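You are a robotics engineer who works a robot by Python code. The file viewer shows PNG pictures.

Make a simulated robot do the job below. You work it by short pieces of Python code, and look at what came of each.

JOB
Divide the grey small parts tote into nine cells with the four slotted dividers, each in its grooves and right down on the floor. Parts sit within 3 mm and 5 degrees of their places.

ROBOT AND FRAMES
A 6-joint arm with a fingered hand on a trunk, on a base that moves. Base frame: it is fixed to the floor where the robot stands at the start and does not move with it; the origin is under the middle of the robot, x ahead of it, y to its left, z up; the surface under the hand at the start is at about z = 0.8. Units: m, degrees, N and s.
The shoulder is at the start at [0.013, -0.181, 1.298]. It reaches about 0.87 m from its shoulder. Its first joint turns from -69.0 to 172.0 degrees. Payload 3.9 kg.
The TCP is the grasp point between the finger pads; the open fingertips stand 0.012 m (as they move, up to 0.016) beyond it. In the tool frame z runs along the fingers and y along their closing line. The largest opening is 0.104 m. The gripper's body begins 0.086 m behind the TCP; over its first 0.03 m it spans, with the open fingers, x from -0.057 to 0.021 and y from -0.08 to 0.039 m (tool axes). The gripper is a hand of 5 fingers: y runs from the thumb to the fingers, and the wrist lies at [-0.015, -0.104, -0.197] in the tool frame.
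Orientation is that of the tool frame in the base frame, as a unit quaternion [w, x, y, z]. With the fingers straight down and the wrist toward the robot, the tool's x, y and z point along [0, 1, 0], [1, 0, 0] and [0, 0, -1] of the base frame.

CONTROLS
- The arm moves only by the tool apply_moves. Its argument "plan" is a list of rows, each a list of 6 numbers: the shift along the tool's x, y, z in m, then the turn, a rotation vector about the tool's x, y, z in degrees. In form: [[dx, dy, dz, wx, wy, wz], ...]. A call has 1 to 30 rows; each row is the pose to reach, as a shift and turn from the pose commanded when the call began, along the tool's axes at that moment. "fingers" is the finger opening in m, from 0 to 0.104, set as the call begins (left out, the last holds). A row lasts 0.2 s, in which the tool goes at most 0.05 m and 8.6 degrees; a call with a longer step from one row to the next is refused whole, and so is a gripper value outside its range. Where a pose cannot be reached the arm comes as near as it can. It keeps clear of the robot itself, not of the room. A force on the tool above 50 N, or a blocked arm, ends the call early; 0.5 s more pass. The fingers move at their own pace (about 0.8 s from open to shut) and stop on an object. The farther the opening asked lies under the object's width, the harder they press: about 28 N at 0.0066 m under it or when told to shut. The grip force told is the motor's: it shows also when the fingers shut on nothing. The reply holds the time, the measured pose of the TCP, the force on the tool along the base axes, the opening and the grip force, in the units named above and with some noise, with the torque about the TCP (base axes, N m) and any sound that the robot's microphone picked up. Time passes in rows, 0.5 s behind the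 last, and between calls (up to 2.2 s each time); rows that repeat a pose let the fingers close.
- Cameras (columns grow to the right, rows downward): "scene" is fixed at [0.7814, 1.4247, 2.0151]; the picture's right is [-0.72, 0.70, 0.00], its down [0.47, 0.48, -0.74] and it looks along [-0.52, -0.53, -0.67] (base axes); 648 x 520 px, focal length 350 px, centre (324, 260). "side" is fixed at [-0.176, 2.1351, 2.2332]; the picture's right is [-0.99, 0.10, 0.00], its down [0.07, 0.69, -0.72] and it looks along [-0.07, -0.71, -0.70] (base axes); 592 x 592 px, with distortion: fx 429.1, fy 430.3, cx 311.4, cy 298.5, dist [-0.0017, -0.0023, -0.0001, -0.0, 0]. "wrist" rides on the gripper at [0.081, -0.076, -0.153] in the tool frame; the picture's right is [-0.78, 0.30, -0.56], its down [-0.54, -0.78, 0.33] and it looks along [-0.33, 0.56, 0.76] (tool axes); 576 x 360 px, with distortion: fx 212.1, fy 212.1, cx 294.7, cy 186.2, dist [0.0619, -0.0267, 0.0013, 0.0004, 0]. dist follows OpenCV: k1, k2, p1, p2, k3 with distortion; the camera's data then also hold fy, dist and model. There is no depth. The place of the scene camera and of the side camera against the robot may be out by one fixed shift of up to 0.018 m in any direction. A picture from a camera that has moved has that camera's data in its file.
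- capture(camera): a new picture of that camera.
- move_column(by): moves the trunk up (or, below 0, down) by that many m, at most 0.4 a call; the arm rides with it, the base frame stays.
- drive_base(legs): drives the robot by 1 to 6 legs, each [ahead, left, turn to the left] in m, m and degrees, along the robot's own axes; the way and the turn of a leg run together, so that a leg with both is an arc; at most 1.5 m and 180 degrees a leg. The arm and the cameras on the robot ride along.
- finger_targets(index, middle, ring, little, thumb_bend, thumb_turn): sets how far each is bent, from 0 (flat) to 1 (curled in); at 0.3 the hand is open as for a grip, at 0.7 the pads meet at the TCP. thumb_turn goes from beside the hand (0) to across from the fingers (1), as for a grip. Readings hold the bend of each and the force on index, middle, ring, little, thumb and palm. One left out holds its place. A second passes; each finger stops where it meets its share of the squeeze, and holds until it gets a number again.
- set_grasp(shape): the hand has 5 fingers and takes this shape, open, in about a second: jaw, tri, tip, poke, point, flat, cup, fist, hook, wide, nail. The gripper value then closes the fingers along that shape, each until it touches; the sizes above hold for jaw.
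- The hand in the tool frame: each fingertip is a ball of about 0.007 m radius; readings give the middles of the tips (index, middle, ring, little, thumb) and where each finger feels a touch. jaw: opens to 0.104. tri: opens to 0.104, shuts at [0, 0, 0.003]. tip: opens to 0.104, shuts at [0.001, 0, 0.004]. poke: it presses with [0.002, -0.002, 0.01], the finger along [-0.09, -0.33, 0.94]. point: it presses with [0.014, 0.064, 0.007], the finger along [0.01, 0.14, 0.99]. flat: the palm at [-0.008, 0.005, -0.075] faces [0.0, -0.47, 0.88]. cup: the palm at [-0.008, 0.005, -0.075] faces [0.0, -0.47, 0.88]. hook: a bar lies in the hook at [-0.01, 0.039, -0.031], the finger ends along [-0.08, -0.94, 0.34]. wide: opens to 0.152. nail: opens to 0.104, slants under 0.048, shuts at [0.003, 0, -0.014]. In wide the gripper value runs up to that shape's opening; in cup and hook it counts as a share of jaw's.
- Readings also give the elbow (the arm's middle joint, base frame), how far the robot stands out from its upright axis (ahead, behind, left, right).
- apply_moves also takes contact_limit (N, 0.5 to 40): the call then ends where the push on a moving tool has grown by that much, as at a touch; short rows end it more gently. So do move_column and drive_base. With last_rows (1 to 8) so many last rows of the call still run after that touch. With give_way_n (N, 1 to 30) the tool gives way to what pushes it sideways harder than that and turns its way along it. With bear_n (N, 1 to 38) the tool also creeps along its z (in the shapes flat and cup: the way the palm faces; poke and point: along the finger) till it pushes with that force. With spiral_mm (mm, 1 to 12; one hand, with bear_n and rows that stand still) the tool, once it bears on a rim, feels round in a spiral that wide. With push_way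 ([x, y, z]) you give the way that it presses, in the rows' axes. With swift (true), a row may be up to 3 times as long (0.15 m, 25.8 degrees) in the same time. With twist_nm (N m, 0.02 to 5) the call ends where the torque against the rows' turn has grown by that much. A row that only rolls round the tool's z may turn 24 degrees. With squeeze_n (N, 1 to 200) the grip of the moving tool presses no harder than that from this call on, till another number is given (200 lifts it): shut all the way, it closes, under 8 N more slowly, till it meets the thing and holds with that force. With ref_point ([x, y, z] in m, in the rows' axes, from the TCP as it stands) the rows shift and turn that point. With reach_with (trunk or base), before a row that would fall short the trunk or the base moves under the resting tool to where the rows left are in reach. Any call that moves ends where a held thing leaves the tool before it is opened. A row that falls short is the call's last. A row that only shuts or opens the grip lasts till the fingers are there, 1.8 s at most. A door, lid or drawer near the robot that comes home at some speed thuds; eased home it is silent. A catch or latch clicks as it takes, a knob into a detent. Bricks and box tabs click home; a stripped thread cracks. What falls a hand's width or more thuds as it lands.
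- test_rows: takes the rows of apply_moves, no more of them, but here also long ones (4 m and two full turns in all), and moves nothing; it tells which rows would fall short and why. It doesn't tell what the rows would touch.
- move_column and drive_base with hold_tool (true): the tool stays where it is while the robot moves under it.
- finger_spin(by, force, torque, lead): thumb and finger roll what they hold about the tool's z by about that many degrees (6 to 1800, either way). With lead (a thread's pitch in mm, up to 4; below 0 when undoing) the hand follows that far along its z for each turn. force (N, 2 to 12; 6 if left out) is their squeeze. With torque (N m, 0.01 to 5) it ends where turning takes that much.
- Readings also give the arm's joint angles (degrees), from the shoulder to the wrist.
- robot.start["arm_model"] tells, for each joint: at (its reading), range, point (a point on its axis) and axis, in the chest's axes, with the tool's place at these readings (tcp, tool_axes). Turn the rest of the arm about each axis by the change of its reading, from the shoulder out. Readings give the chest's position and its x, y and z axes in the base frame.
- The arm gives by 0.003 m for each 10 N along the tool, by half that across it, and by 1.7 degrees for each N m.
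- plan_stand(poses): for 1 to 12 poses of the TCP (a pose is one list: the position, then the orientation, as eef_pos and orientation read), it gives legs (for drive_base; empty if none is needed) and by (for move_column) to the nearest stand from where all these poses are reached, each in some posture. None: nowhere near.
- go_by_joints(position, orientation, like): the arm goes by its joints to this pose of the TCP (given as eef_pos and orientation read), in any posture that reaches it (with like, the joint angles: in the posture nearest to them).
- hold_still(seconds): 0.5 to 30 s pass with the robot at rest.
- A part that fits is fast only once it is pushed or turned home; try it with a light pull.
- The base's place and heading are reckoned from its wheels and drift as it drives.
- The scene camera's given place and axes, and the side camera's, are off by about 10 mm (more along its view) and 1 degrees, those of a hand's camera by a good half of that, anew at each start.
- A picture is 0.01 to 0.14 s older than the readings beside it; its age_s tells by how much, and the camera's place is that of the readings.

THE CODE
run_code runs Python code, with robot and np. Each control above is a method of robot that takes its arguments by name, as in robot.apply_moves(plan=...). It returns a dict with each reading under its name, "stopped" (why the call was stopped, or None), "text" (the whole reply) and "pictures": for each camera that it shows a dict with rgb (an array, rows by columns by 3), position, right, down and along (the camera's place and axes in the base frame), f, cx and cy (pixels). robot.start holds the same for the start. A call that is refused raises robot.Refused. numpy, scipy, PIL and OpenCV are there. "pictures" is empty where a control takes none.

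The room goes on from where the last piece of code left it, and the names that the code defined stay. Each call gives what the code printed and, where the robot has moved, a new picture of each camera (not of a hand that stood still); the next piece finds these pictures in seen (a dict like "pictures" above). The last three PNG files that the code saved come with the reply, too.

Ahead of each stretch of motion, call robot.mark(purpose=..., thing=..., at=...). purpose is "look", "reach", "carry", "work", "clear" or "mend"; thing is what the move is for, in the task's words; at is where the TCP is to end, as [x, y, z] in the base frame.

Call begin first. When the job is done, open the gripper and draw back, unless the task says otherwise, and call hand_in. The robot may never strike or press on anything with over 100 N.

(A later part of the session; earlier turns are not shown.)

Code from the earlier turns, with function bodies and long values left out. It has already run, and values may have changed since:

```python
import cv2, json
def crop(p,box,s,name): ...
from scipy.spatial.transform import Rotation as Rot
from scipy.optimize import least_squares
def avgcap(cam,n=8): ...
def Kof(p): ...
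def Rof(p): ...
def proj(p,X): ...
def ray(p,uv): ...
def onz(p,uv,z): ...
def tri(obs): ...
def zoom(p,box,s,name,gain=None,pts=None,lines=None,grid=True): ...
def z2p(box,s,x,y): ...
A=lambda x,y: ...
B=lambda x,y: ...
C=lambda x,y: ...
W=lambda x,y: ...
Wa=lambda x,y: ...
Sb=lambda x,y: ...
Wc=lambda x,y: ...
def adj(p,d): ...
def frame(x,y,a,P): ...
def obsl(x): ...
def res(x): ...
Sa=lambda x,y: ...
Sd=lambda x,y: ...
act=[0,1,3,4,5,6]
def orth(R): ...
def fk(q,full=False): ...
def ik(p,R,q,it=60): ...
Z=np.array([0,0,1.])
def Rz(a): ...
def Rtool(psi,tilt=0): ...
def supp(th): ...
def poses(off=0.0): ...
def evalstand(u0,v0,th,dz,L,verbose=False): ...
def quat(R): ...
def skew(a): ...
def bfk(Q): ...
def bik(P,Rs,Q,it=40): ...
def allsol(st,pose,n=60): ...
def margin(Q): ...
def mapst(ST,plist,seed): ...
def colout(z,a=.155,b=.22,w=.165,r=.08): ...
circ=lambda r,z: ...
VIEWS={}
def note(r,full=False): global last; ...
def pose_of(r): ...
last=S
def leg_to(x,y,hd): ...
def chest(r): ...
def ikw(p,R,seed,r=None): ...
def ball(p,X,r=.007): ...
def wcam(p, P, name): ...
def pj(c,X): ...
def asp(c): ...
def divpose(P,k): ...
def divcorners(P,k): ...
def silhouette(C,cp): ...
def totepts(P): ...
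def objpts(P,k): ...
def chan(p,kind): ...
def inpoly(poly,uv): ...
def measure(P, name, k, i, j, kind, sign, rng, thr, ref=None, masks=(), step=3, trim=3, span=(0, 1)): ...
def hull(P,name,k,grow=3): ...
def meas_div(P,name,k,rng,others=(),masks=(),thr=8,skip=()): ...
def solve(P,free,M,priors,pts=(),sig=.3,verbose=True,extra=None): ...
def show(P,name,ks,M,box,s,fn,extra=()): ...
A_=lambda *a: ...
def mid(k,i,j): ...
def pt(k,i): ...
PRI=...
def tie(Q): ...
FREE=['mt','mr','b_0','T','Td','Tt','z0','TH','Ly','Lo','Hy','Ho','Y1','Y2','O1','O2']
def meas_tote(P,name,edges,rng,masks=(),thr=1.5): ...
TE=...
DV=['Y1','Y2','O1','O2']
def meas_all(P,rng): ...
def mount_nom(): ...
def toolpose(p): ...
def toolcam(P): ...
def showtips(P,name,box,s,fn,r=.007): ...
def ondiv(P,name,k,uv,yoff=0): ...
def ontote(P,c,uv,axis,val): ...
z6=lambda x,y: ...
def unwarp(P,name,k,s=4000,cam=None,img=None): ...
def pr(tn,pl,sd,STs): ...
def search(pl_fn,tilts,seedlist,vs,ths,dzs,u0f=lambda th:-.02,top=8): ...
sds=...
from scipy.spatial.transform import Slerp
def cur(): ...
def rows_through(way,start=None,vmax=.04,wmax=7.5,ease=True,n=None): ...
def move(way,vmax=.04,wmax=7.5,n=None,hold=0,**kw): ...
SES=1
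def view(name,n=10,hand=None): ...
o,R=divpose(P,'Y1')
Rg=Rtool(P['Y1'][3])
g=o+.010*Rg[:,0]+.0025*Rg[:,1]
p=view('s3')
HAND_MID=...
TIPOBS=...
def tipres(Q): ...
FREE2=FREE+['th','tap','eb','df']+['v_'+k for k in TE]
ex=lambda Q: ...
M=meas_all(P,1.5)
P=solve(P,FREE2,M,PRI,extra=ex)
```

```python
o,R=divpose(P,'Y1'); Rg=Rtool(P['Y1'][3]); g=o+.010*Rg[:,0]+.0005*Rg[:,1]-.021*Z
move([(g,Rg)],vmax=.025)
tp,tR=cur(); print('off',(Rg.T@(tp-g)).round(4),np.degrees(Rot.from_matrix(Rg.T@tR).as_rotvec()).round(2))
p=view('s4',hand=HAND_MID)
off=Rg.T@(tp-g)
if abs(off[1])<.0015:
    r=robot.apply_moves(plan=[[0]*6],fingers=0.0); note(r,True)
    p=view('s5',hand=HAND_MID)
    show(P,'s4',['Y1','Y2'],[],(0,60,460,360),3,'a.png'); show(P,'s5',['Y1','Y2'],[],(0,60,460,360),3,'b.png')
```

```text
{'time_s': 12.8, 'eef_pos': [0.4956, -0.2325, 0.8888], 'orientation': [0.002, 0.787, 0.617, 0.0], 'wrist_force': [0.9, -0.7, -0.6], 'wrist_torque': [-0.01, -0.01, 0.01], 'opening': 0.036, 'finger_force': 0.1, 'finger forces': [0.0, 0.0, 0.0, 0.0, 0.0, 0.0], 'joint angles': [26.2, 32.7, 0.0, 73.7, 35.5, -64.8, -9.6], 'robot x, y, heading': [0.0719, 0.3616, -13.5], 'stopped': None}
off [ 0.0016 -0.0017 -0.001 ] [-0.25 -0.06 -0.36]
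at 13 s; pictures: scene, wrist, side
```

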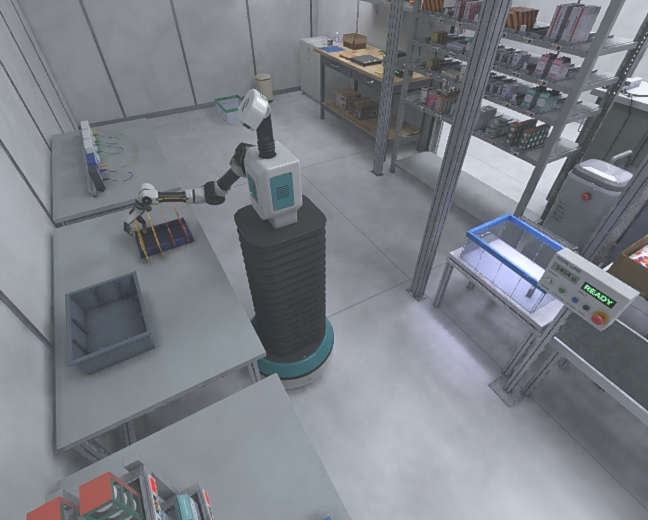

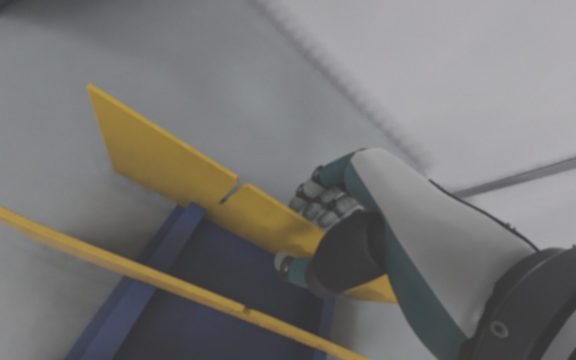

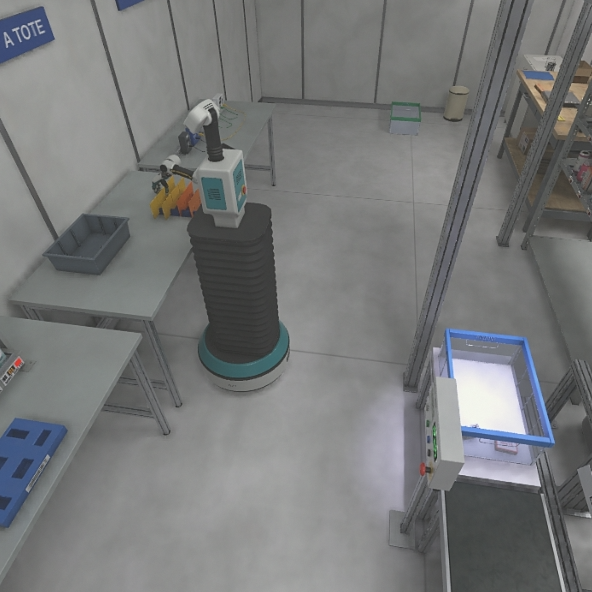

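```python
HAND_G=np.array([(283,198),(312,160),(368,142),(430,172),(540,240),(576,236),(576,360),(430,360),(392,296),(384,280),(340,298),(318,301),(295,290),(270,272),(272,246),(308,246),(316,234),(288,214)])
VIEWS['s4']['hand']=HAND_G
TE['s4']=[]; P['v_s4']=np.zeros(6); PRI['v_s4']=(np.zeros(6),A_(.002,.002,.002,.004,.004,.004))
M=[m for k in('Y1','Y2') for m in meas_div(P,'s4',k,2.5,others=DV)]
Q=solve(P,['v_s4'],M,PRI)
PRI['v_s4']=PRI['v_s1']; FREE2=FREE+['th','tap','eb','df']+['v_'+k for k in TE]
M=meas_all(Q,1.5); P=solve(Q,FREE2,M,PRI,extra=ex,verbose=False)
for k in FREE2: print(k,P[k].round(4))
def rel_div(P,name,k):
    c=wcam(VIEWS[name],P,name); tc_=toolcam(P); Rt=c['R'].T@tc_['R']; pt_=c['position']-Rt@tc_['position']; o,R=divpose(P,k)
    return Rt.T@(o-pt_),Rt.T@R
o,R=rel_div(P,'s4','Y1'); print(o.round(4),np.degrees(Rot.from_matrix(R).as_rotvec()).round(2))
```

```text
s4 Y1 0 1 12 med -0.05 sd 0.07 | s4 Y1 1 5 50 med -0.07 sd 0.14 | s4 Y1 2 6 75 med -0.00 sd 0.50 | s4 Y1 4 5 28 med -0.01 sd 0.08 | s4 Y2 1 5 104 med 0.12 sd 0.16 | s4 Y2 2 6 128 med 0.06 sd 0.21 | s4 Y2 4 5 13 med 0.01 sd 0.08 | 
pts []
v_s4 [ 0.0003 -0.0001 -0.0011  0.0009  0.0022 -0.0006] +- [0.0002 0.0003 0.0002 0.0018 0.0009 0.0004]
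mt [ 0.0003 -0.0029 -0.0004]
mr [0.0085 0.0073 0.0097]
b_0 [ 0.0032 -0.0007  0.0084]
T [ 0.797   0.2025 -0.2482]
Td [0.1362 0.186  0.0145 0.1175 0.1684 0.006 ]
Tt [0.0077]
z0 [0.8]
TH [0.1145]
Ly [0.1704]
Lo [0.1207]
Hy [0.1031]
Ho [0.1026]
Y1 [ 4.934e-01 -2.443e-01  9.121e-01 -2.468e-01  2.100e-03  3.000e-04]
Y2 [ 0.4259 -0.2272  0.9118 -0.2472  0.0048 -0.0019]
O1 [ 0.3578 -0.2104  0.9124 -0.2482  0.0039  0.0026]
O2 [ 2.898e-01 -1.928e-01  9.122e-01 -2.470e-01  1.070e-02  2.000e-04]
th [0.0027]
tap [0.0074]
eb [0.0683]
df [-0.0027]
v_start [ 0.     -0.      0.0002 -0.0002 -0.0004  0.    ]
v_s1 [ 0.     -0.0001  0.0001  0.      0.0003  0.    ]
v_s2 [ 0.0001 -0.0003 -0.0003 -0.     -0.0001 -0.0002]
v_s3 [-0.0001  0.0005  0.0004  0.0002 -0.0003  0.0002]
v_s4 [-0.     -0.     -0.0004  0.0001  0.0003 -0.0002]
[-0.0112  0.0012 -0.0212] [0.35 0.07 0.3 ]
at 13 s; pictures: none, as the robot has not moved
```

```python
r=robot.apply_moves(plan=[[0,.0016,0,0,0,0]]*4,fingers=0.0); note(r,True)
HAND_S=np.array([(279,214),(300,184),(312,160),(368,142),(430,172),(540,240),(576,236),(576,360),(430,360),(392,296),(384,280),(350,290),(320,292),(300,275),(278,255)])
p=view('s5',hand=HAND_S)
show(P,'s5',['Y1','Y2'],[],(0,60,460,360),3,'b.png')
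```

```text
time_s: 14.1
eef_pos: [0.4992, -0.2334, 0.8906]
orientation: [0.003, 0.787, 0.617, 0.001]
wrist_force: [0.1, -0.8, 0.4]
mean force: [-0.07, 0.07, -0.12]
wrist_torque: [0.02, -0.03, 0.0]
opening: 0.0031
finger_force: 0.0
shape: jaw
bend: [0.68, 0.68, 0.69, 0.69, 0.66, 1.0]
finger forces: [0.5, 0.0, 0.0, 0.0, 0.0, 0.1]
fingertips: [[0.0062, 0.0062, 0.0051], [-0.0115, 0.0083, 0.0045], [-0.0271, 0.0089, 0.001], [-0.0429, 0.0095, -0.012], [0.0013, -0.0133, 0.0032]]
touch: [[0.0055, -0.0008, 0.0045], -, -, -, -]
joint angles: [26.8, 32.4, 0.0, 73.0, 35.2, -64.7, -9.9]
elbow: [0.1448, -0.0314, 1.0608]
joints allow a turn about the tool's z of: [110.0, -40.0]
trunk travel left (down, up): [-0.4, 0.057]
robot x, y, heading: [0.0719, 0.3616, -13.5]
stands out: [0.606, 0.284, 0.284, 0.534]
chest position: [0.043, 0.3586, 1.2966]
chest axes: [[0.9714, -0.2372, -0.0108], [0.2372, 0.9715, 0.0035], [0.0097, -0.006, 0.9999]]
at 14 s; pictures: scene, wrist, side, b.png
```

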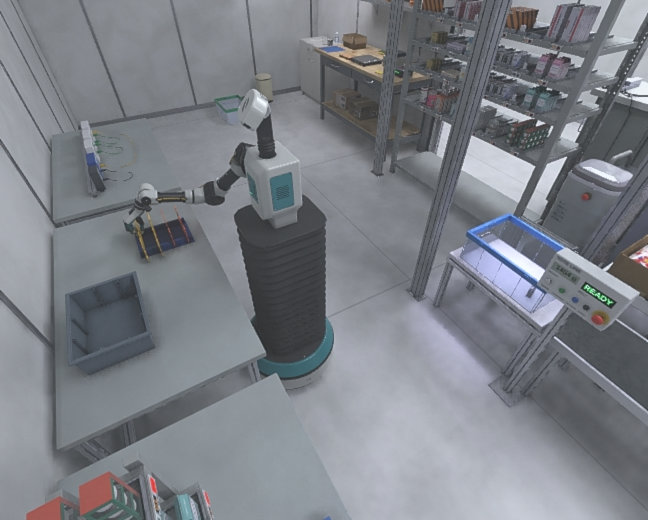

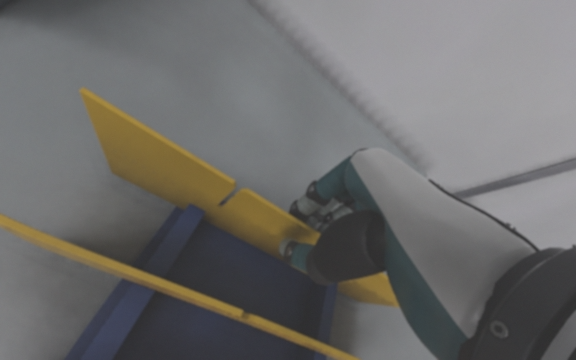

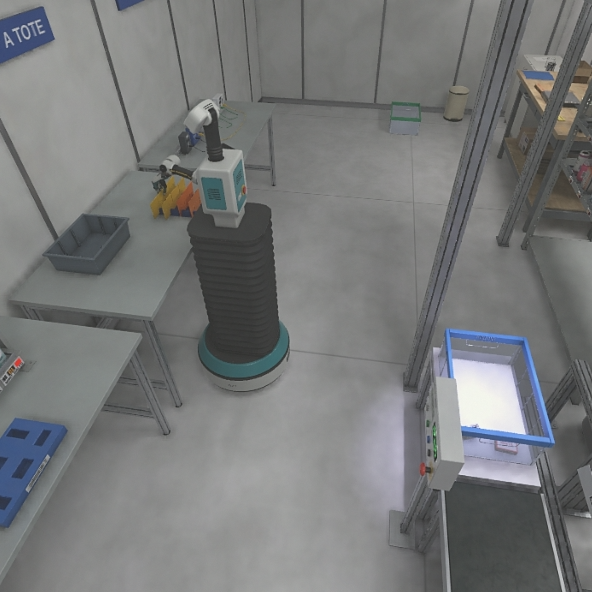

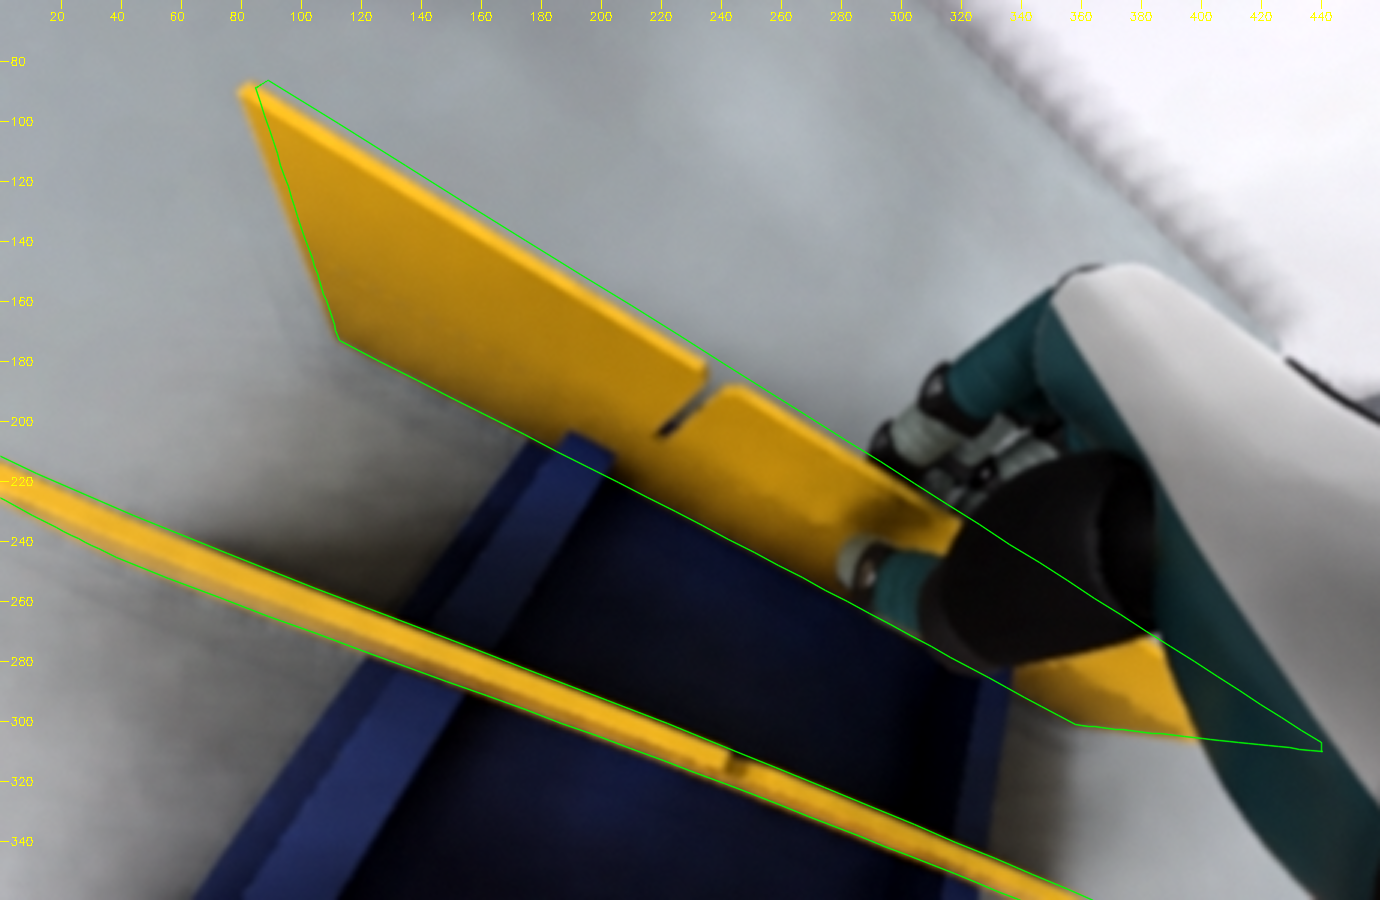

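```python
r=robot.apply_moves(plan=[[0]*6],fingers=0.0); note(r,True)
p=view('s6',hand=HAND_S)
show(P,'s6',['Y1','Y2'],[],(0,60,460,360),3,'b.png')
```

```text
time_s: 14.8
eef_pos: [0.4997, -0.2333, 0.8904]
orientation: [0.002, 0.786, 0.618, 0.001]
wrist_force: [2.3, -0.8, -0.3]
mean force: [0.88, -0.36, 0.29]
wrist_torque: [-0.01, 0.01, 0.21]
opening: 0.0001
finger_force: 27.8
shape: jaw
bend: [0.7, 0.71, 0.71, 0.71, 0.69, 1.0]
finger forces: [16.7, 4.5, 4.4, 2.6, 25.3, 0.0]
fingertips: [[0.0055, 0.0025, 0.0041], [-0.011, 0.0038, 0.003], [-0.028, 0.0028, 0.0016], [-0.0422, 0.0023, -0.0114], [0.0007, -0.0089, 0.0032]]
touch: [[0.0059, -0.0007, 0.0034], [-0.0096, -0.0015, 0.0021], [-0.0289, -0.0023, 0.0014], [-0.0433, -0.0024, -0.0115], [0.0003, -0.0037, 0.0033]]
joint angles: [26.8, 32.4, 0.0, 73.0, 35.4, -64.7, -10.1]
elbow: [0.1448, -0.0314, 1.0608]
joints allow a turn about the tool's z of: [110.0, -40.0]
trunk travel left (down, up): [-0.4, 0.057]
robot x, y, heading: [0.0719, 0.3616, -13.5]
stands out: [0.603, 0.284, 0.284, 0.534]
chest position: [0.0434, 0.3584, 1.2966]
chest axes: [[0.9714, -0.2371, -0.0112], [0.2371, 0.9715, 0.0036], [0.01, -0.0062, 0.9999]]
at 15 s; pictures: scene, wrist, side, b.png
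```

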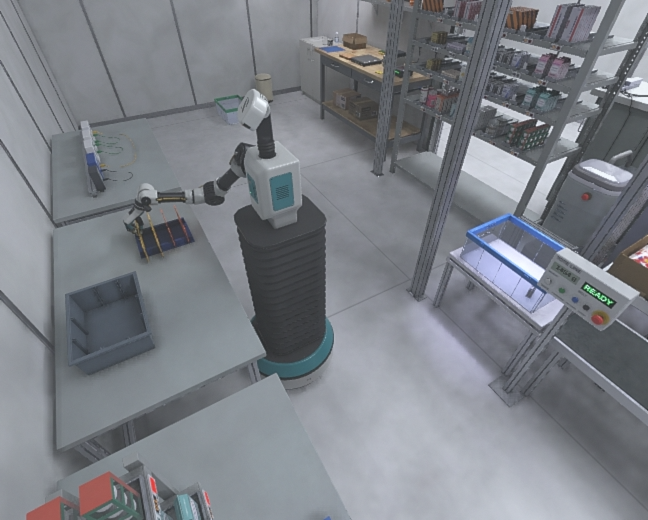

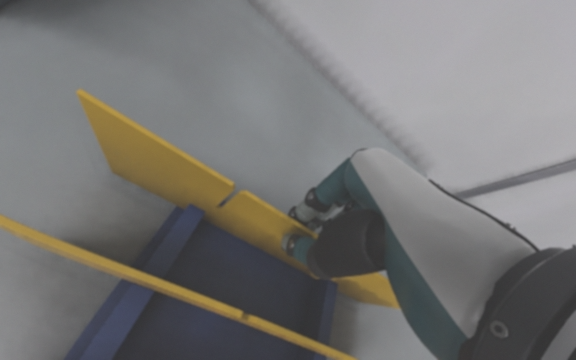

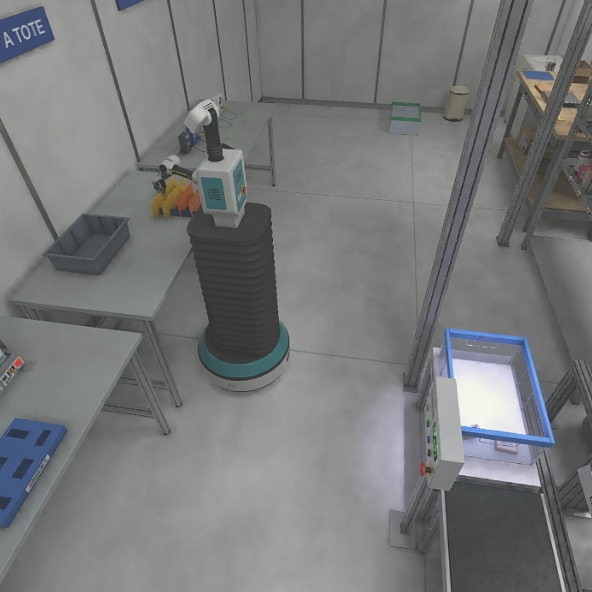

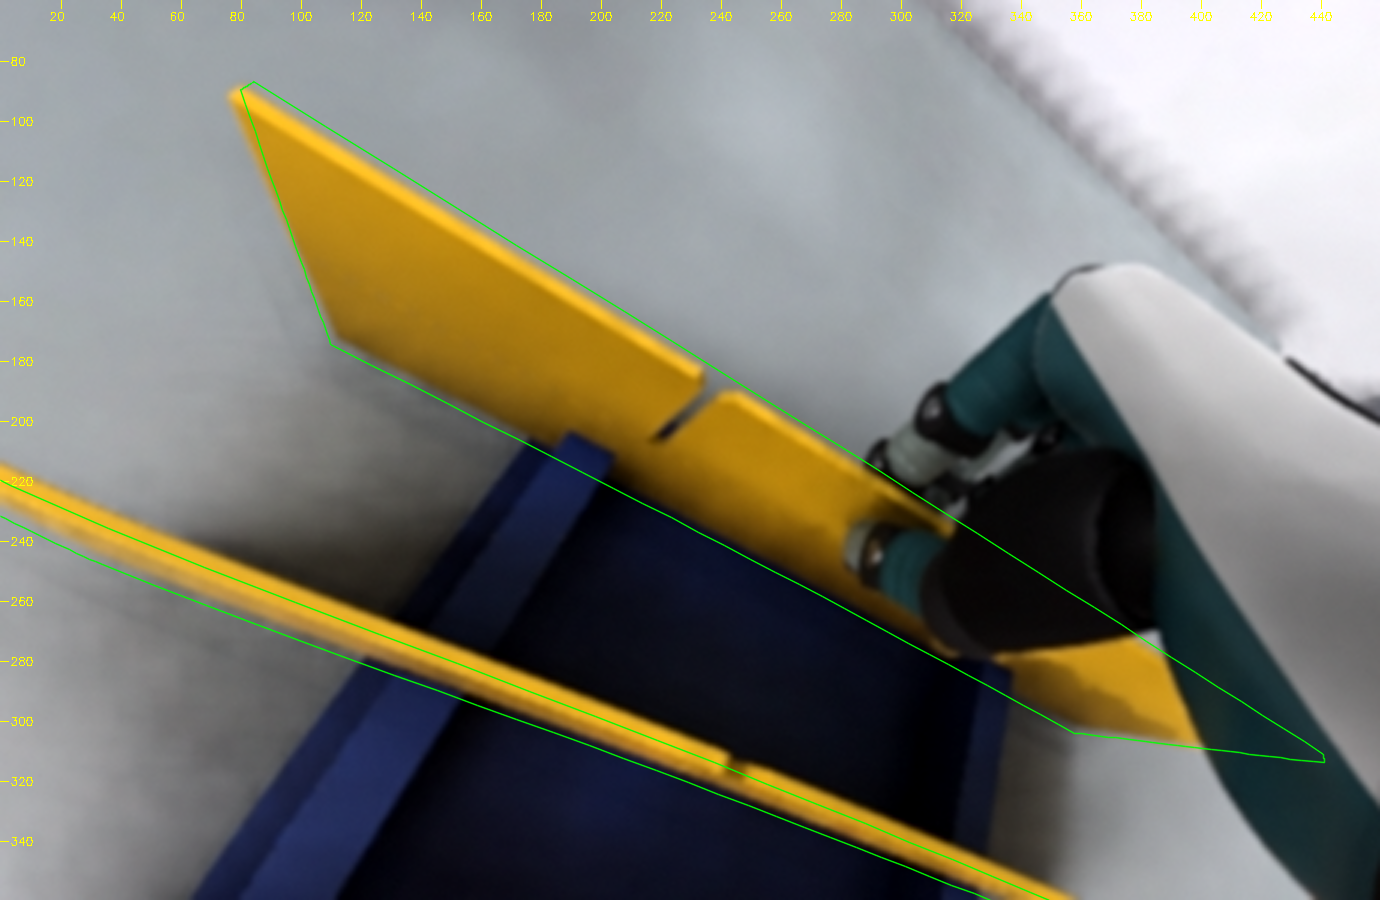

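```python
for n in('s4','s5','s6'):
    tp,tR=toolpose(VIEWS[n]); ep,eR=pose_of(VIEWS[n]['rd']); q=np.array(VIEWS[n]['rd']['joint angles']); c,Rc=chest(VIEWS[n]['rd']); fp,fR=fk(q); fp=Rc@fp+c; fR=Rc@fR
    f=lambda p,R:((Rg.T@(p-g)*1000).round(1),np.degrees(Rot.from_matrix(Rg.T@R).as_rotvec()).round(2))
    print(n,'cam',f(tp,tR),'eef',f(ep,eR),'fk',f(fp,fR), 'campos',VIEWS[n]['position'])
def shift(a,b,box):
    A0=VIEWS[a]['f32'][box[1]:box[3],box[0]:box[2]].mean(2); B0=VIEWS[b]['f32'][box[1]:box[3],box[0]:box[2]].mean(2)
    w=np.eye(2,3,dtype=np.float32); cv2.findTransformECC(A0,B0,w,cv2.MOTION_TRANSLATION); return w[:,2].round(2)
for a,b in(('s4','s5'),('s5','s6')): print(a,b,shift(a,b,(90,250,170,330)),shift(a,b,(220,295,280,335)),shift(a,b,(440,150,570,200)))
```

```text
s4 cam (array([ 1.6, -1.7, -1. ]), array([-0.25, -0.06, -0.36])) eef (array([ 2.3, -1.4,  1.6]), array([-0.18, -0.14, -0.38])) fk (array([ 5. , -1.3, -1.3]), array([-0.24, -0.22, -0.37])) campos [ 0.4385 -0.1351  1.0429]
s5 cam (array([ 2.3,  0.1, -0.7]), array([-0.26, -0.06, -0.31])) eef (array([ 2.3,  2.3, -0.2]), array([-0.34, -0.12, -0.38])) fk (array([ 4.9,  1.3, -1.5]), array([-0.3 , -0.27, -0.33])) campos [ 0.4405 -0.1348  1.0426]
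s6 cam (array([1.8, 3.1, 0.1]), array([-0.27, -0.09, -0.54])) eef (array([2.5, 2.8, 0. ]), array([-0.25, -0.05, -0.54])) fk (array([ 5.6,  1.7, -1.1]), array([-0.31, -0.2 , -0.54])) campos [ 0.4429 -0.1361  1.0418]
s4 s5 [-2.98  4.69] [-0.83  4.18] [0.54 0.49]
s5 s6 [-0.68  0.63] [-0.32  0.83] [0.75 0.52]
at 15 s; pictures: none, as the robot has not moved
```

```python
def cur():
    p=robot.capture(camera='wrist')['pictures']['wrist']; tp,tR=toolpose(p); return (tp+np.array(last['eef_pos']))/2,tR
def before_turn(p,R,hd_new,xy_new=None):
    bx,by,bh=last['robot x, y, heading']; c=np.array([bx,by,0]); cn=c if xy_new is None else np.r_[xy_new,0]; Q=Rz(np.radians(bh-hd_new)); return Q@(p-cn)+c,Q@R
def Tw(P,u,v,z): return frame(*P['T'],(u,v,z))[0]
def path_ik(rows,start=None,seed=None,r=None):
    p0,R0_=start or cur(); q=np.array(seed if seed is not None else last['joint angles'],float); out=[]
    for w in rows:
        q,e=ikw(p0+R0_@w[:3],R0_@Rot.from_rotvec(np.radians(w[3:])).as_matrix(),q,r); out.append(np.r_[q[act].round(0),round(e*1000,1),margin(q[None])[0].round(0)])
    return np.array(out)
hdY1=-14.2+47
tgt=Tw(P,.032,.011,1.035); Rt=Rtool(P['T'][2])
pb,Rb_=before_turn(tgt,Rt,hdY1)
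tp,tR=cur()
way=[(tp+.125*Z,tR),(pb,Rb_)]
rows=rows_through(way,vmax=.03)
print(path_ik(rows)); print(robot.test_rows(plan=rows)['text'])
robot.mark(purpose='carry',thing='first yellow divider',at=Tw(P,.032,.011,.886).round(3).tolist())
note(robot.apply_moves(plan=rows),True)
p=view('s7',hand=HAND_S); zoom(p,(0,0,576,360),2,'a.png',gain=1)
```

```text
[[ 28.  33.  74.  36. -66. -10.   0.  49.]
 [ 28.  35.  77.  37. -70.  -8.   0.  45.]
 [ 30.  36.  80.  37. -74.  -6.   0.  41.]
 [ 31.  37.  83.  38. -77.  -5.   0.  38.]
 [ 33.  38.  84.  38. -81.  -3.   0.  34.]
 [ 33.  38.  84.  33. -81.   3.   0.  34.]
 [ 34.  37.  84.  28. -81.   9.   0.  34.]
 [ 34.  36.  83.  23. -82.  15.   0.  33.]
 [ 36.  35.  81.  18. -83.  21.   0.  32.]
 [ 37.  34.  79.  13. -84.  26.   0.  31.]
 [ 39.  33.  77.   8. -86.  31.   0.  29.]
 [ 40.  32.  75.   5. -86.  34.   0.  29.]]
every row is in reach
fingertips at the last pose, as now bent (base frame): [[0.487, -0.295, 1.029], [0.473, -0.303, 1.03], [0.457, -0.311, 1.032], [0.443, -0.318, 1.044], [0.476, -0.287, 1.03]]
time_s: 17.6
eef_pos: [0.4803, -0.2947, 1.0342]
orientation: [-0.004, 0.968, 0.252, 0.0]
wrist_force: [0.0, 0.5, -1.4]
wrist_torque: [0.0, -0.02, 0.04]
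opening: 0.0001
finger_force: 27.9
shape: jaw
bend: [0.69, 0.71, 0.72, 0.72, 0.69, 1.0]
finger forces: [18.4, 5.1, 2.0, 0.5, 25.9, 0.0]
fingertips: [[0.0055, 0.0025, 0.0041], [-0.0095, 0.0034, 0.0029], [-0.0285, 0.0016, -0.0015], [-0.0421, 0.0007, -0.0117], [0.0003, -0.0089, 0.0029]]
touch: [[0.0063, -0.0009, 0.0039], [-0.0084, -0.0023, 0.0027], [-0.0272, -0.0035, -0.001], [-0.0414, -0.0045, -0.012], [0.0, -0.0037, 0.003]]
joint angles: [39.8, 32.1, 0.0, 76.3, 5.5, -87.3, 34.2]
elbow: [0.1913, -0.0412, 1.0992]
joints allow a turn about the tool's z of: [70.0, -80.0]
trunk travel left (down, up): [-0.4, 0.057]
robot x, y, heading: [0.0719, 0.3616, -13.5]
stands out: [0.596, 0.284, 0.284, 0.595]
chest position: [0.0435, 0.3584, 1.2966]
chest axes: [[0.9714, -0.2372, -0.0112], [0.2372, 0.9714, 0.0037], [0.01, -0.0062, 0.9999]]
at 18 s; pictures: scene, wrist, side, a.png
```

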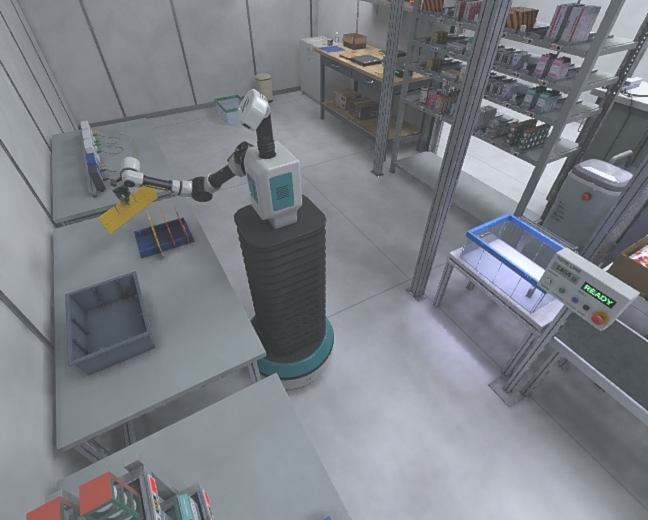

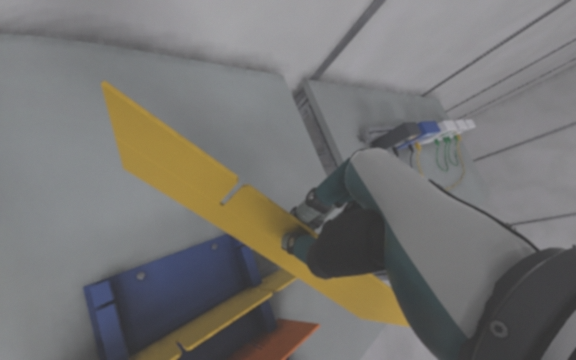

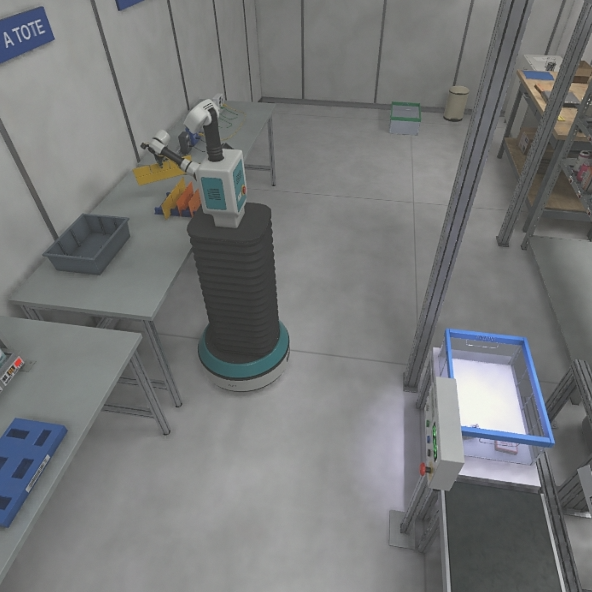

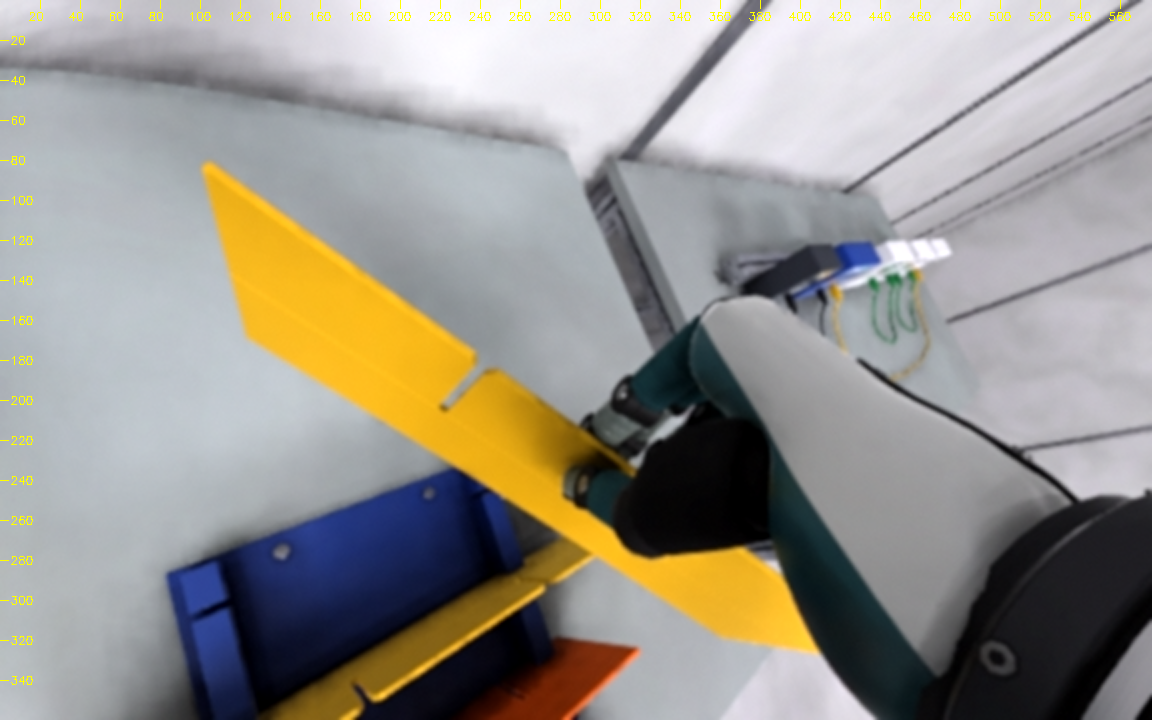

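```python
for n,p in VIEWS.items(): p.setdefault('pos_raw',p['position'].copy())
def mount_nom():
    ts=[];Rs=[]
    for n,p in VIEWS.items():
        tp,tR=pose_of(p['rd']); Rs.append(Rof(p)@tR)
    MR_=orth(np.mean(Rs,0))
    for n,p in VIEWS.items(): ts.append((Rof(p).T@MR_).T@(p['pos_raw']-np.array(p['rd']['eef_pos'])))
    print(np.std(ts,0)); return np.mean(ts,0),MR_
MT,MR=mount_nom(); print(MT)
def fixpos(p):
    p.setdefault('pos_raw',p['position'].copy()); p['position']=(p['pos_raw']+np.array(p['rd']['eef_pos'])+Rof(p).T@MR@MT)/2
for p in VIEWS.values(): fixpos(p)
_view=view
def view(name,n=10,hand=None):
    p=_view(name,n,hand); fixpos(p); P['v_'+name]=np.zeros(6); PRI['v_'+name]=VP; return p
VP=(np.zeros(6),A_(.0007,.0007,.0007,.0005,.0005,.0005))
for n in VIEWS: P.setdefault('v_'+n,np.zeros(6)); PRI['v_'+n]=VP
def camtool(P,name):
    c=wcam(VIEWS[name],P,name); tc_=toolcam(P); Rt=c['R'].T@tc_['R']; return c['position']-Rt@tc_['position'],Rt
def divparam(o,R):
    psi=np.arctan2(R[1,1],R[0,1]); 
    f=lambda x:Rot.from_matrix((Rtool(x[0])@Rot.from_rotvec([x[1],x[2],0]).as_matrix()).T@R).as_rotvec()
    return np.r_[o,least_squares(f,[psi,0,0]).x]
def set_held(P,name,k,rel):
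    tp,tR=camtool(P,name); P[k]=divparam(tp+tR@rel[0],tR@rel[1]); PRI[k]=(P[k].copy(),A_(.02,.02,.02,.1,.1,.1))
def prel(rel): print('in hand: top middle',(rel[0]*1000).round(1),'rot',np.degrees(Rot.from_matrix(rel[1]).as_rotvec()).round(2))
HAND_S=np.array([(279,232),(284,208),(300,184),(312,160),(368,142),(430,172),(540,240),(576,236),(576,360),(430,360),(392,296),(384,280),(350,281),(320,282),(300,268),(278,255)])
for n in('s6','s7'): VIEWS[n]['hand']=HAND_S
k='Yh_s7'; set_held(P,'s7',k,(A_(-.011,-.003,-.021),Rot.from_rotvec([0,0,.08]).as_matrix()))
P=solve(P,[k],[],PRI,[('s7',mid(k,4,6),A_(103.5,82),1),('s7',pt(k,5),A_(123.5,168),1),('s7',pt(k,1),A_(359,318),1)],extra=lambda Q:(rel_div(Q,'s7',k)[0]-A_(-.011,-.003,-.021))/.002,verbose=False)
for rng in(4,2,1.5):
    M=meas_div(P,'s7',k,rng,others=['Y2']); P=solve(P,[k],M,PRI,verbose=rng<2)
prel(rel_div(P,'s7',k))
show(P,'s7',[k,'Y2','O1'],M,(60,60,460,360),3,'a.png')
```

```text
[0.00054883 0.00104214 0.0009684 ]
[ 0.08092005 -0.07769193 -0.15237499]
s7 Yh_s7 0 1 16 med -0.01 sd 0.16 | s7 Yh_s7 1 5 84 med -0.03 sd 0.16 | s7 Yh_s7 2 6 71 med 0.01 sd 0.09 | s7 Yh_s7 4 5 28 med -0.01 sd 0.04 | 
pts []
Yh_s7 [ 0.4674 -0.2962  1.0571 -1.1564  0.0172 -0.0201] +- [0.001  0.0001 0.0006 0.0025 0.003  0.0052]
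in hand: top middle [-11.7  -5.6 -22.7] rot [ 0.65 -1.25  5.42]
at 18 s; pictures: a.png
```

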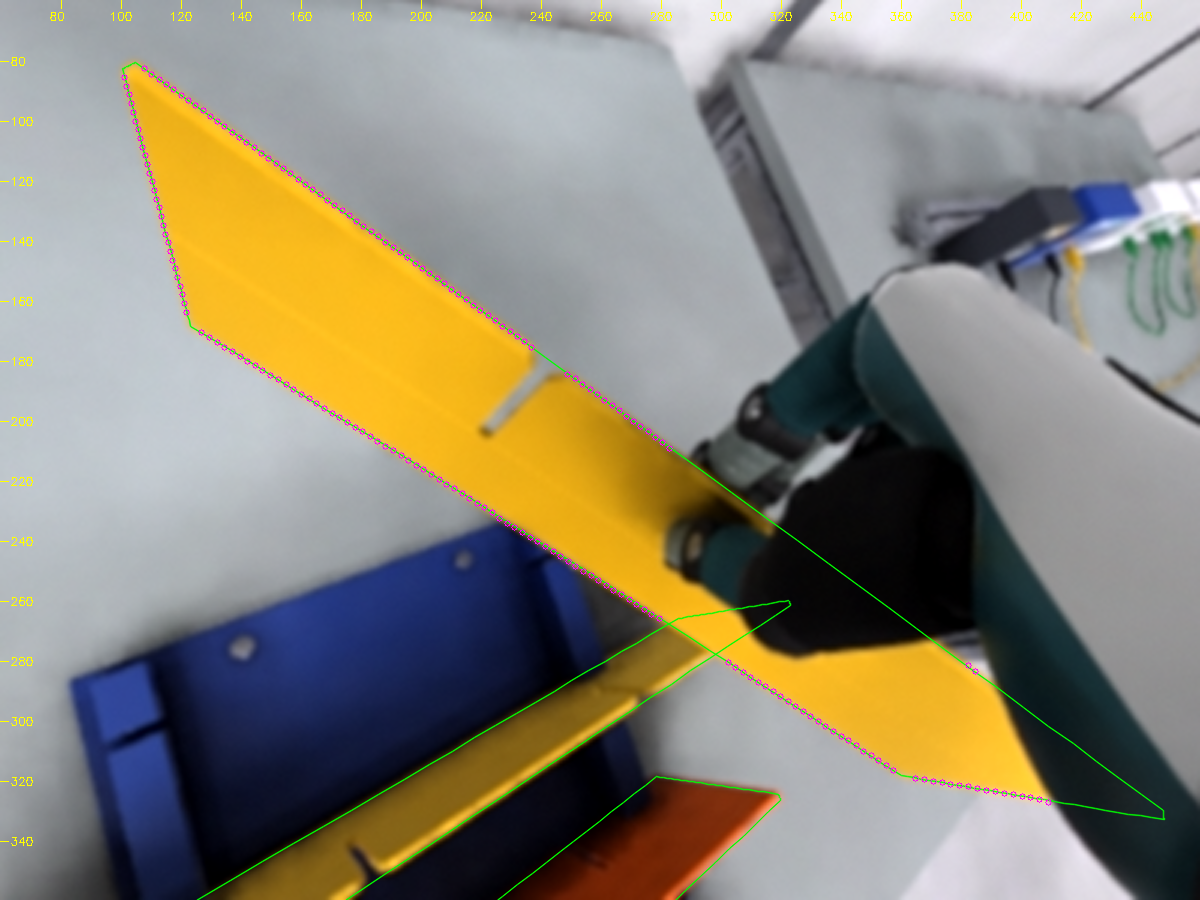

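```python
REL={'Y1':rel_div(P,'s7',k)}
lg=[0,0,hdY1-last['robot x, y, heading'][2]]
note(robot.drive_base(legs=[lg]),True); SES=2
P['b_2']=np.zeros(3); PRI['b_2']=(np.zeros(3),A_(.008,.008,.015))
p=view('t1',n=16,hand=HAND_S); k='Yh_t1'; set_held(P,'t1',k,REL['Y1'])
zoom(p,(0,0,576,360),2,'a.png',gain=1)
show(P,'t1',[k,'T'],[],(0,0,460,360),3,'b.png')
```

```text
time_s: 20.3
eef_pos: [0.8232, 0.2059, 1.0343]
orientation: [-0.002, 0.79, 0.614, -0.001]
wrist_force: [0.2, 0.0, -0.4]
wrist_torque: [0.01, 0.01, 0.03]
opening: 0.0001
finger_force: 28.3
shape: jaw
bend: [0.69, 0.71, 0.71, 0.72, 0.69, 1.0]
finger forces: [19.5, 3.2, 1.8, 1.3, 25.8, 0.0]
fingertips: [[0.0067, 0.0037, 0.0038], [-0.0121, 0.0026, 0.0036], [-0.0281, 0.0021, 0.0002], [-0.0408, 0.001, -0.0122], [0.0015, -0.0088, 0.0036]]
touch: [[0.0071, 0.0005, 0.0038], [-0.0109, -0.0019, 0.003], [-0.0274, -0.003, 0.0005], [-0.0412, -0.0044, -0.0122], [0.0022, -0.0034, 0.0029]]
joint angles: [39.7, 32.1, 0.0, 76.4, 5.5, -87.3, 34.0]
elbow: [0.441, 0.1723, 1.0972]
trunk travel left (down, up): [-0.4, 0.057]
robot x, y, heading: [0.071, 0.3567, 32.9]
stands out: [0.596, 0.317, 0.284, 0.595]
chest position: [0.049, 0.338, 1.2978]
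chest axes: [[0.8413, 0.5405, -0.0109], [-0.5405, 0.8414, 0.0038], [0.0113, 0.0027, 0.9999]]
at 20 s; pictures: scene, wrist, side, a.png, b.png
```

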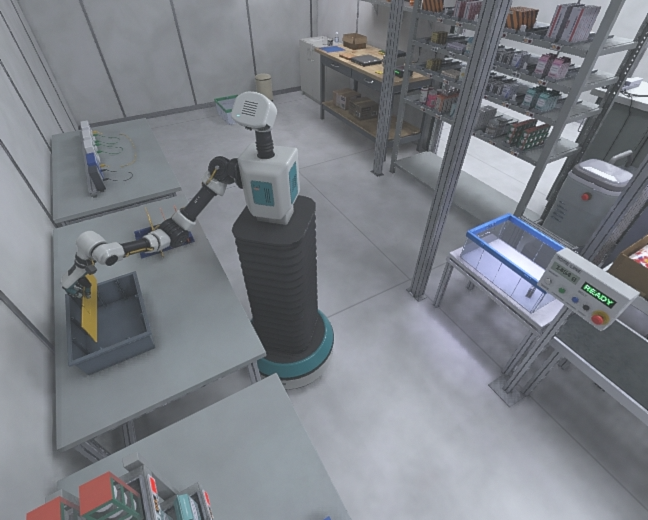

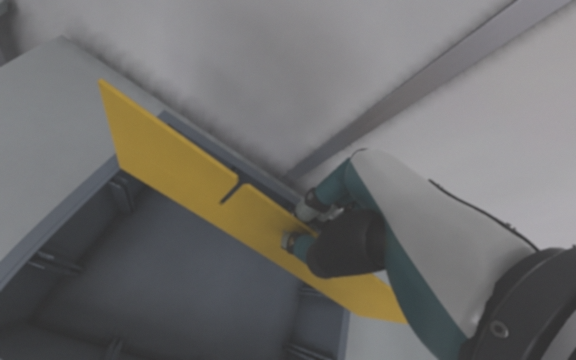

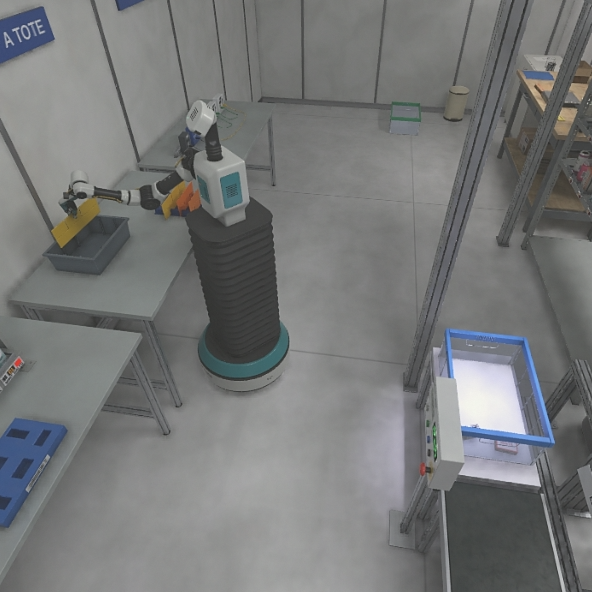

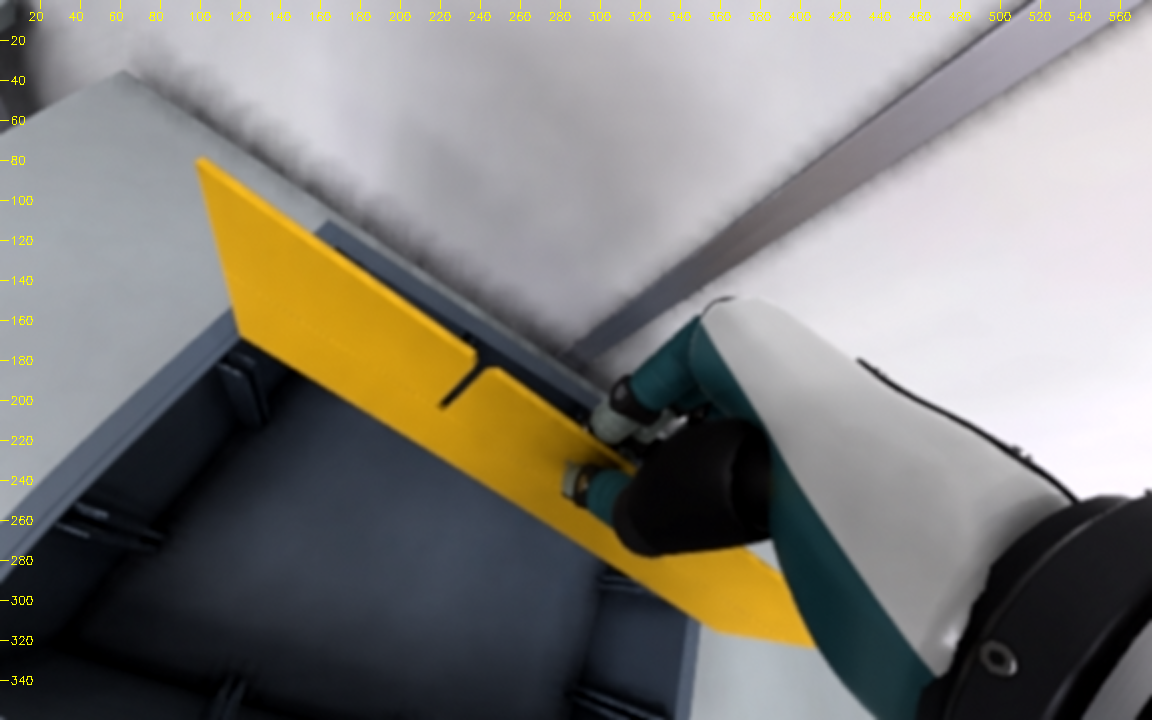

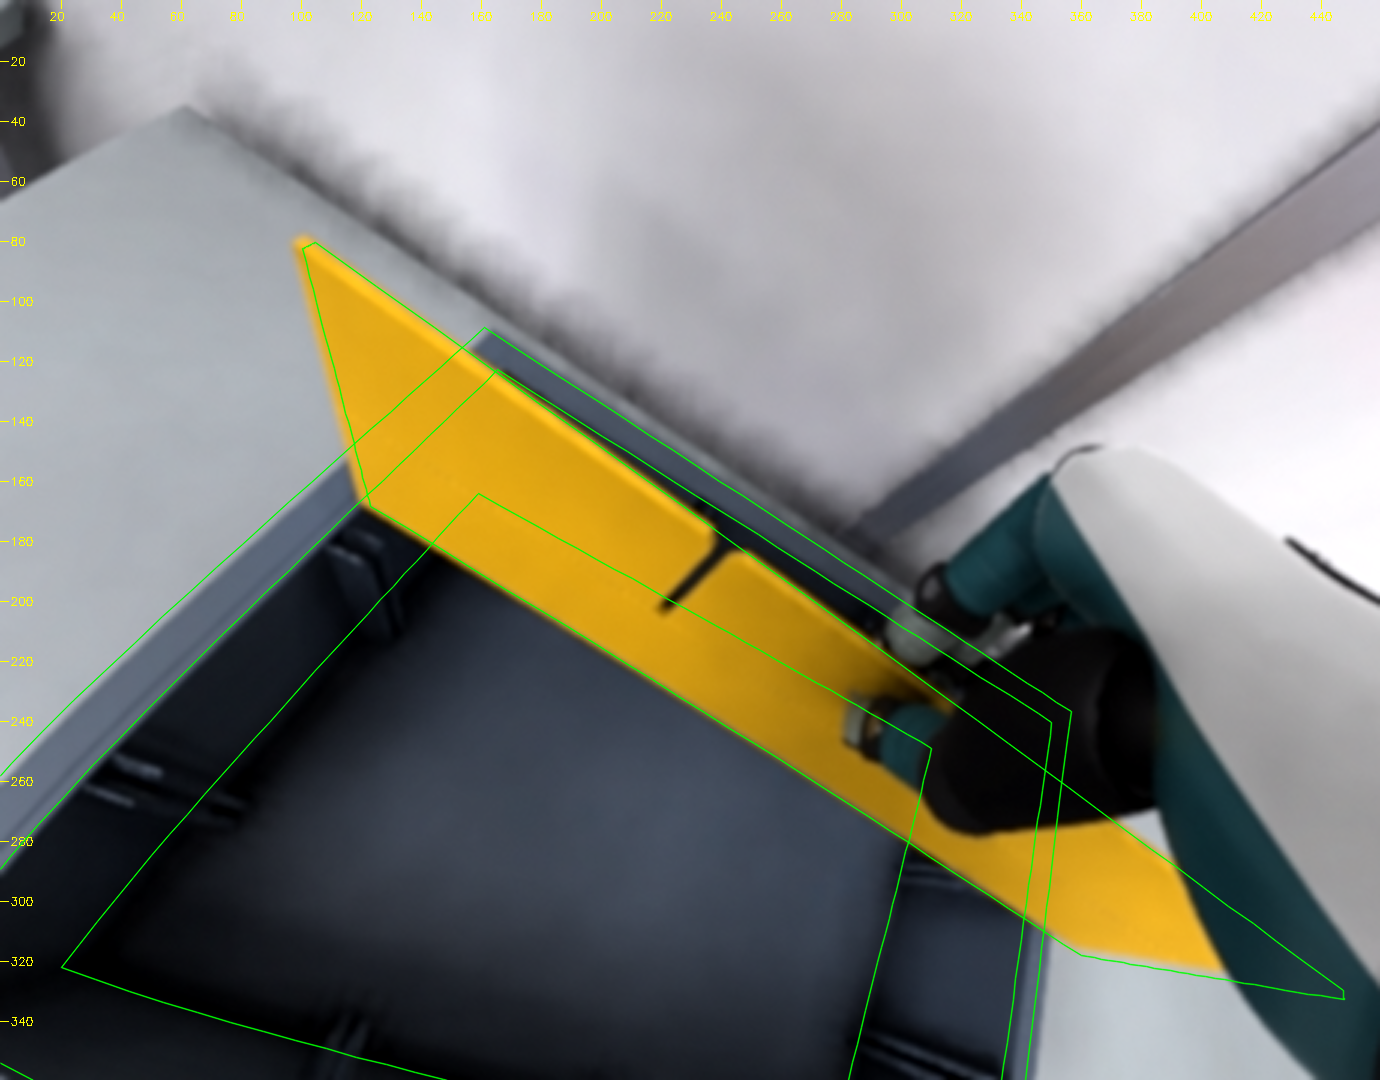

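```python
def fit_held(P,name,k,rngs=(5,2.5,1.5),others=(),masks=(),verbose=False):
    for rng in rngs:
        M=meas_div(P,name,k,rng,others=others,masks=masks); P=solve(P,[k],M,PRI,verbose=verbose and rng==rngs[-1])
    return P,M
P,Mh=fit_held(P,'t1',k,verbose=True); prel(rel_div(P,'t1',k))
TE['t1']=[(0,1,-1),(4,5,-1),(3,0,-1),(7,4,-1),(6,7,-1),(2,3,-1)]
for rng in(4,2,1.5):
    Mt=meas_tote(P,'t1',TE['t1'],rng,masks=[hull(P,'t1',k)]); P=solve(P,['b_2','v_t1'],Mt,PRI,verbose=rng<2)
def zoomg(p,box,s,fn,lo=None,hi=None,**kw):
    q=dict(p); a=p['f32']; sub=a[box[1]:box[3],box[0]:box[2]].mean(2)
    lo=np.percentile(sub,.5) if lo is None else lo; hi=lo+50 if hi is None else hi
    q['f32']=np.clip((a-lo)/(hi-lo),0,1.3)**.8*230; zoom(q,box,s,fn,**kw)
p=VIEWS['t1']
zoomg(p,(10,150,160,295),7,'a.png'); zoomg(p,(270,265,370,360),10,'b.png')
show(P,'t1',[k,'T'],Mt+Mh,(0,60,460,360),3,'c.png')
```

```text
t1 Yh_t1 0 1 16 med -0.04 sd 0.17 | t1 Yh_t1 1 5 92 med 0.02 sd 0.10 | t1 Yh_t1 2 6 73 med 0.09 sd 0.21 | t1 Yh_t1 4 5 29 med -0.02 sd 0.08 | 
pts []
Yh_t1 [ 0.8163  0.1959  1.0574 -0.3332  0.0212 -0.0096] +- [0.0007 0.0008 0.0007 0.0025 0.0032 0.0053]
in hand: top middle [-11.4  -5.  -22.8] rot [ 0.89 -0.55  4.77]
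t1 T 0 1 52 med -0.33 sd 0.07 | t1 T 4 5 55 med 0.57 sd 0.07 | t1 T 3 0 49 med -0.04 sd 0.11 | t1 T 7 4 33 med 0.03 sd 0.10 | t1 T 6 7 15 med 0.20 sd 0.08 | t1 T 2 3 13 med -0.00 sd 0.08 | 
pts []
b_2 [ 0.0008 -0.0016  0.0051] +- [0.0008 0.0015 0.0017]
v_t1 [ 0.     -0.     -0.003   0.0004 -0.0001  0.    ] +- [0.0007 0.0007 0.0002 0.0005 0.0005 0.0005]
at 20 s; pictures: a.png, b.png, c.png
```

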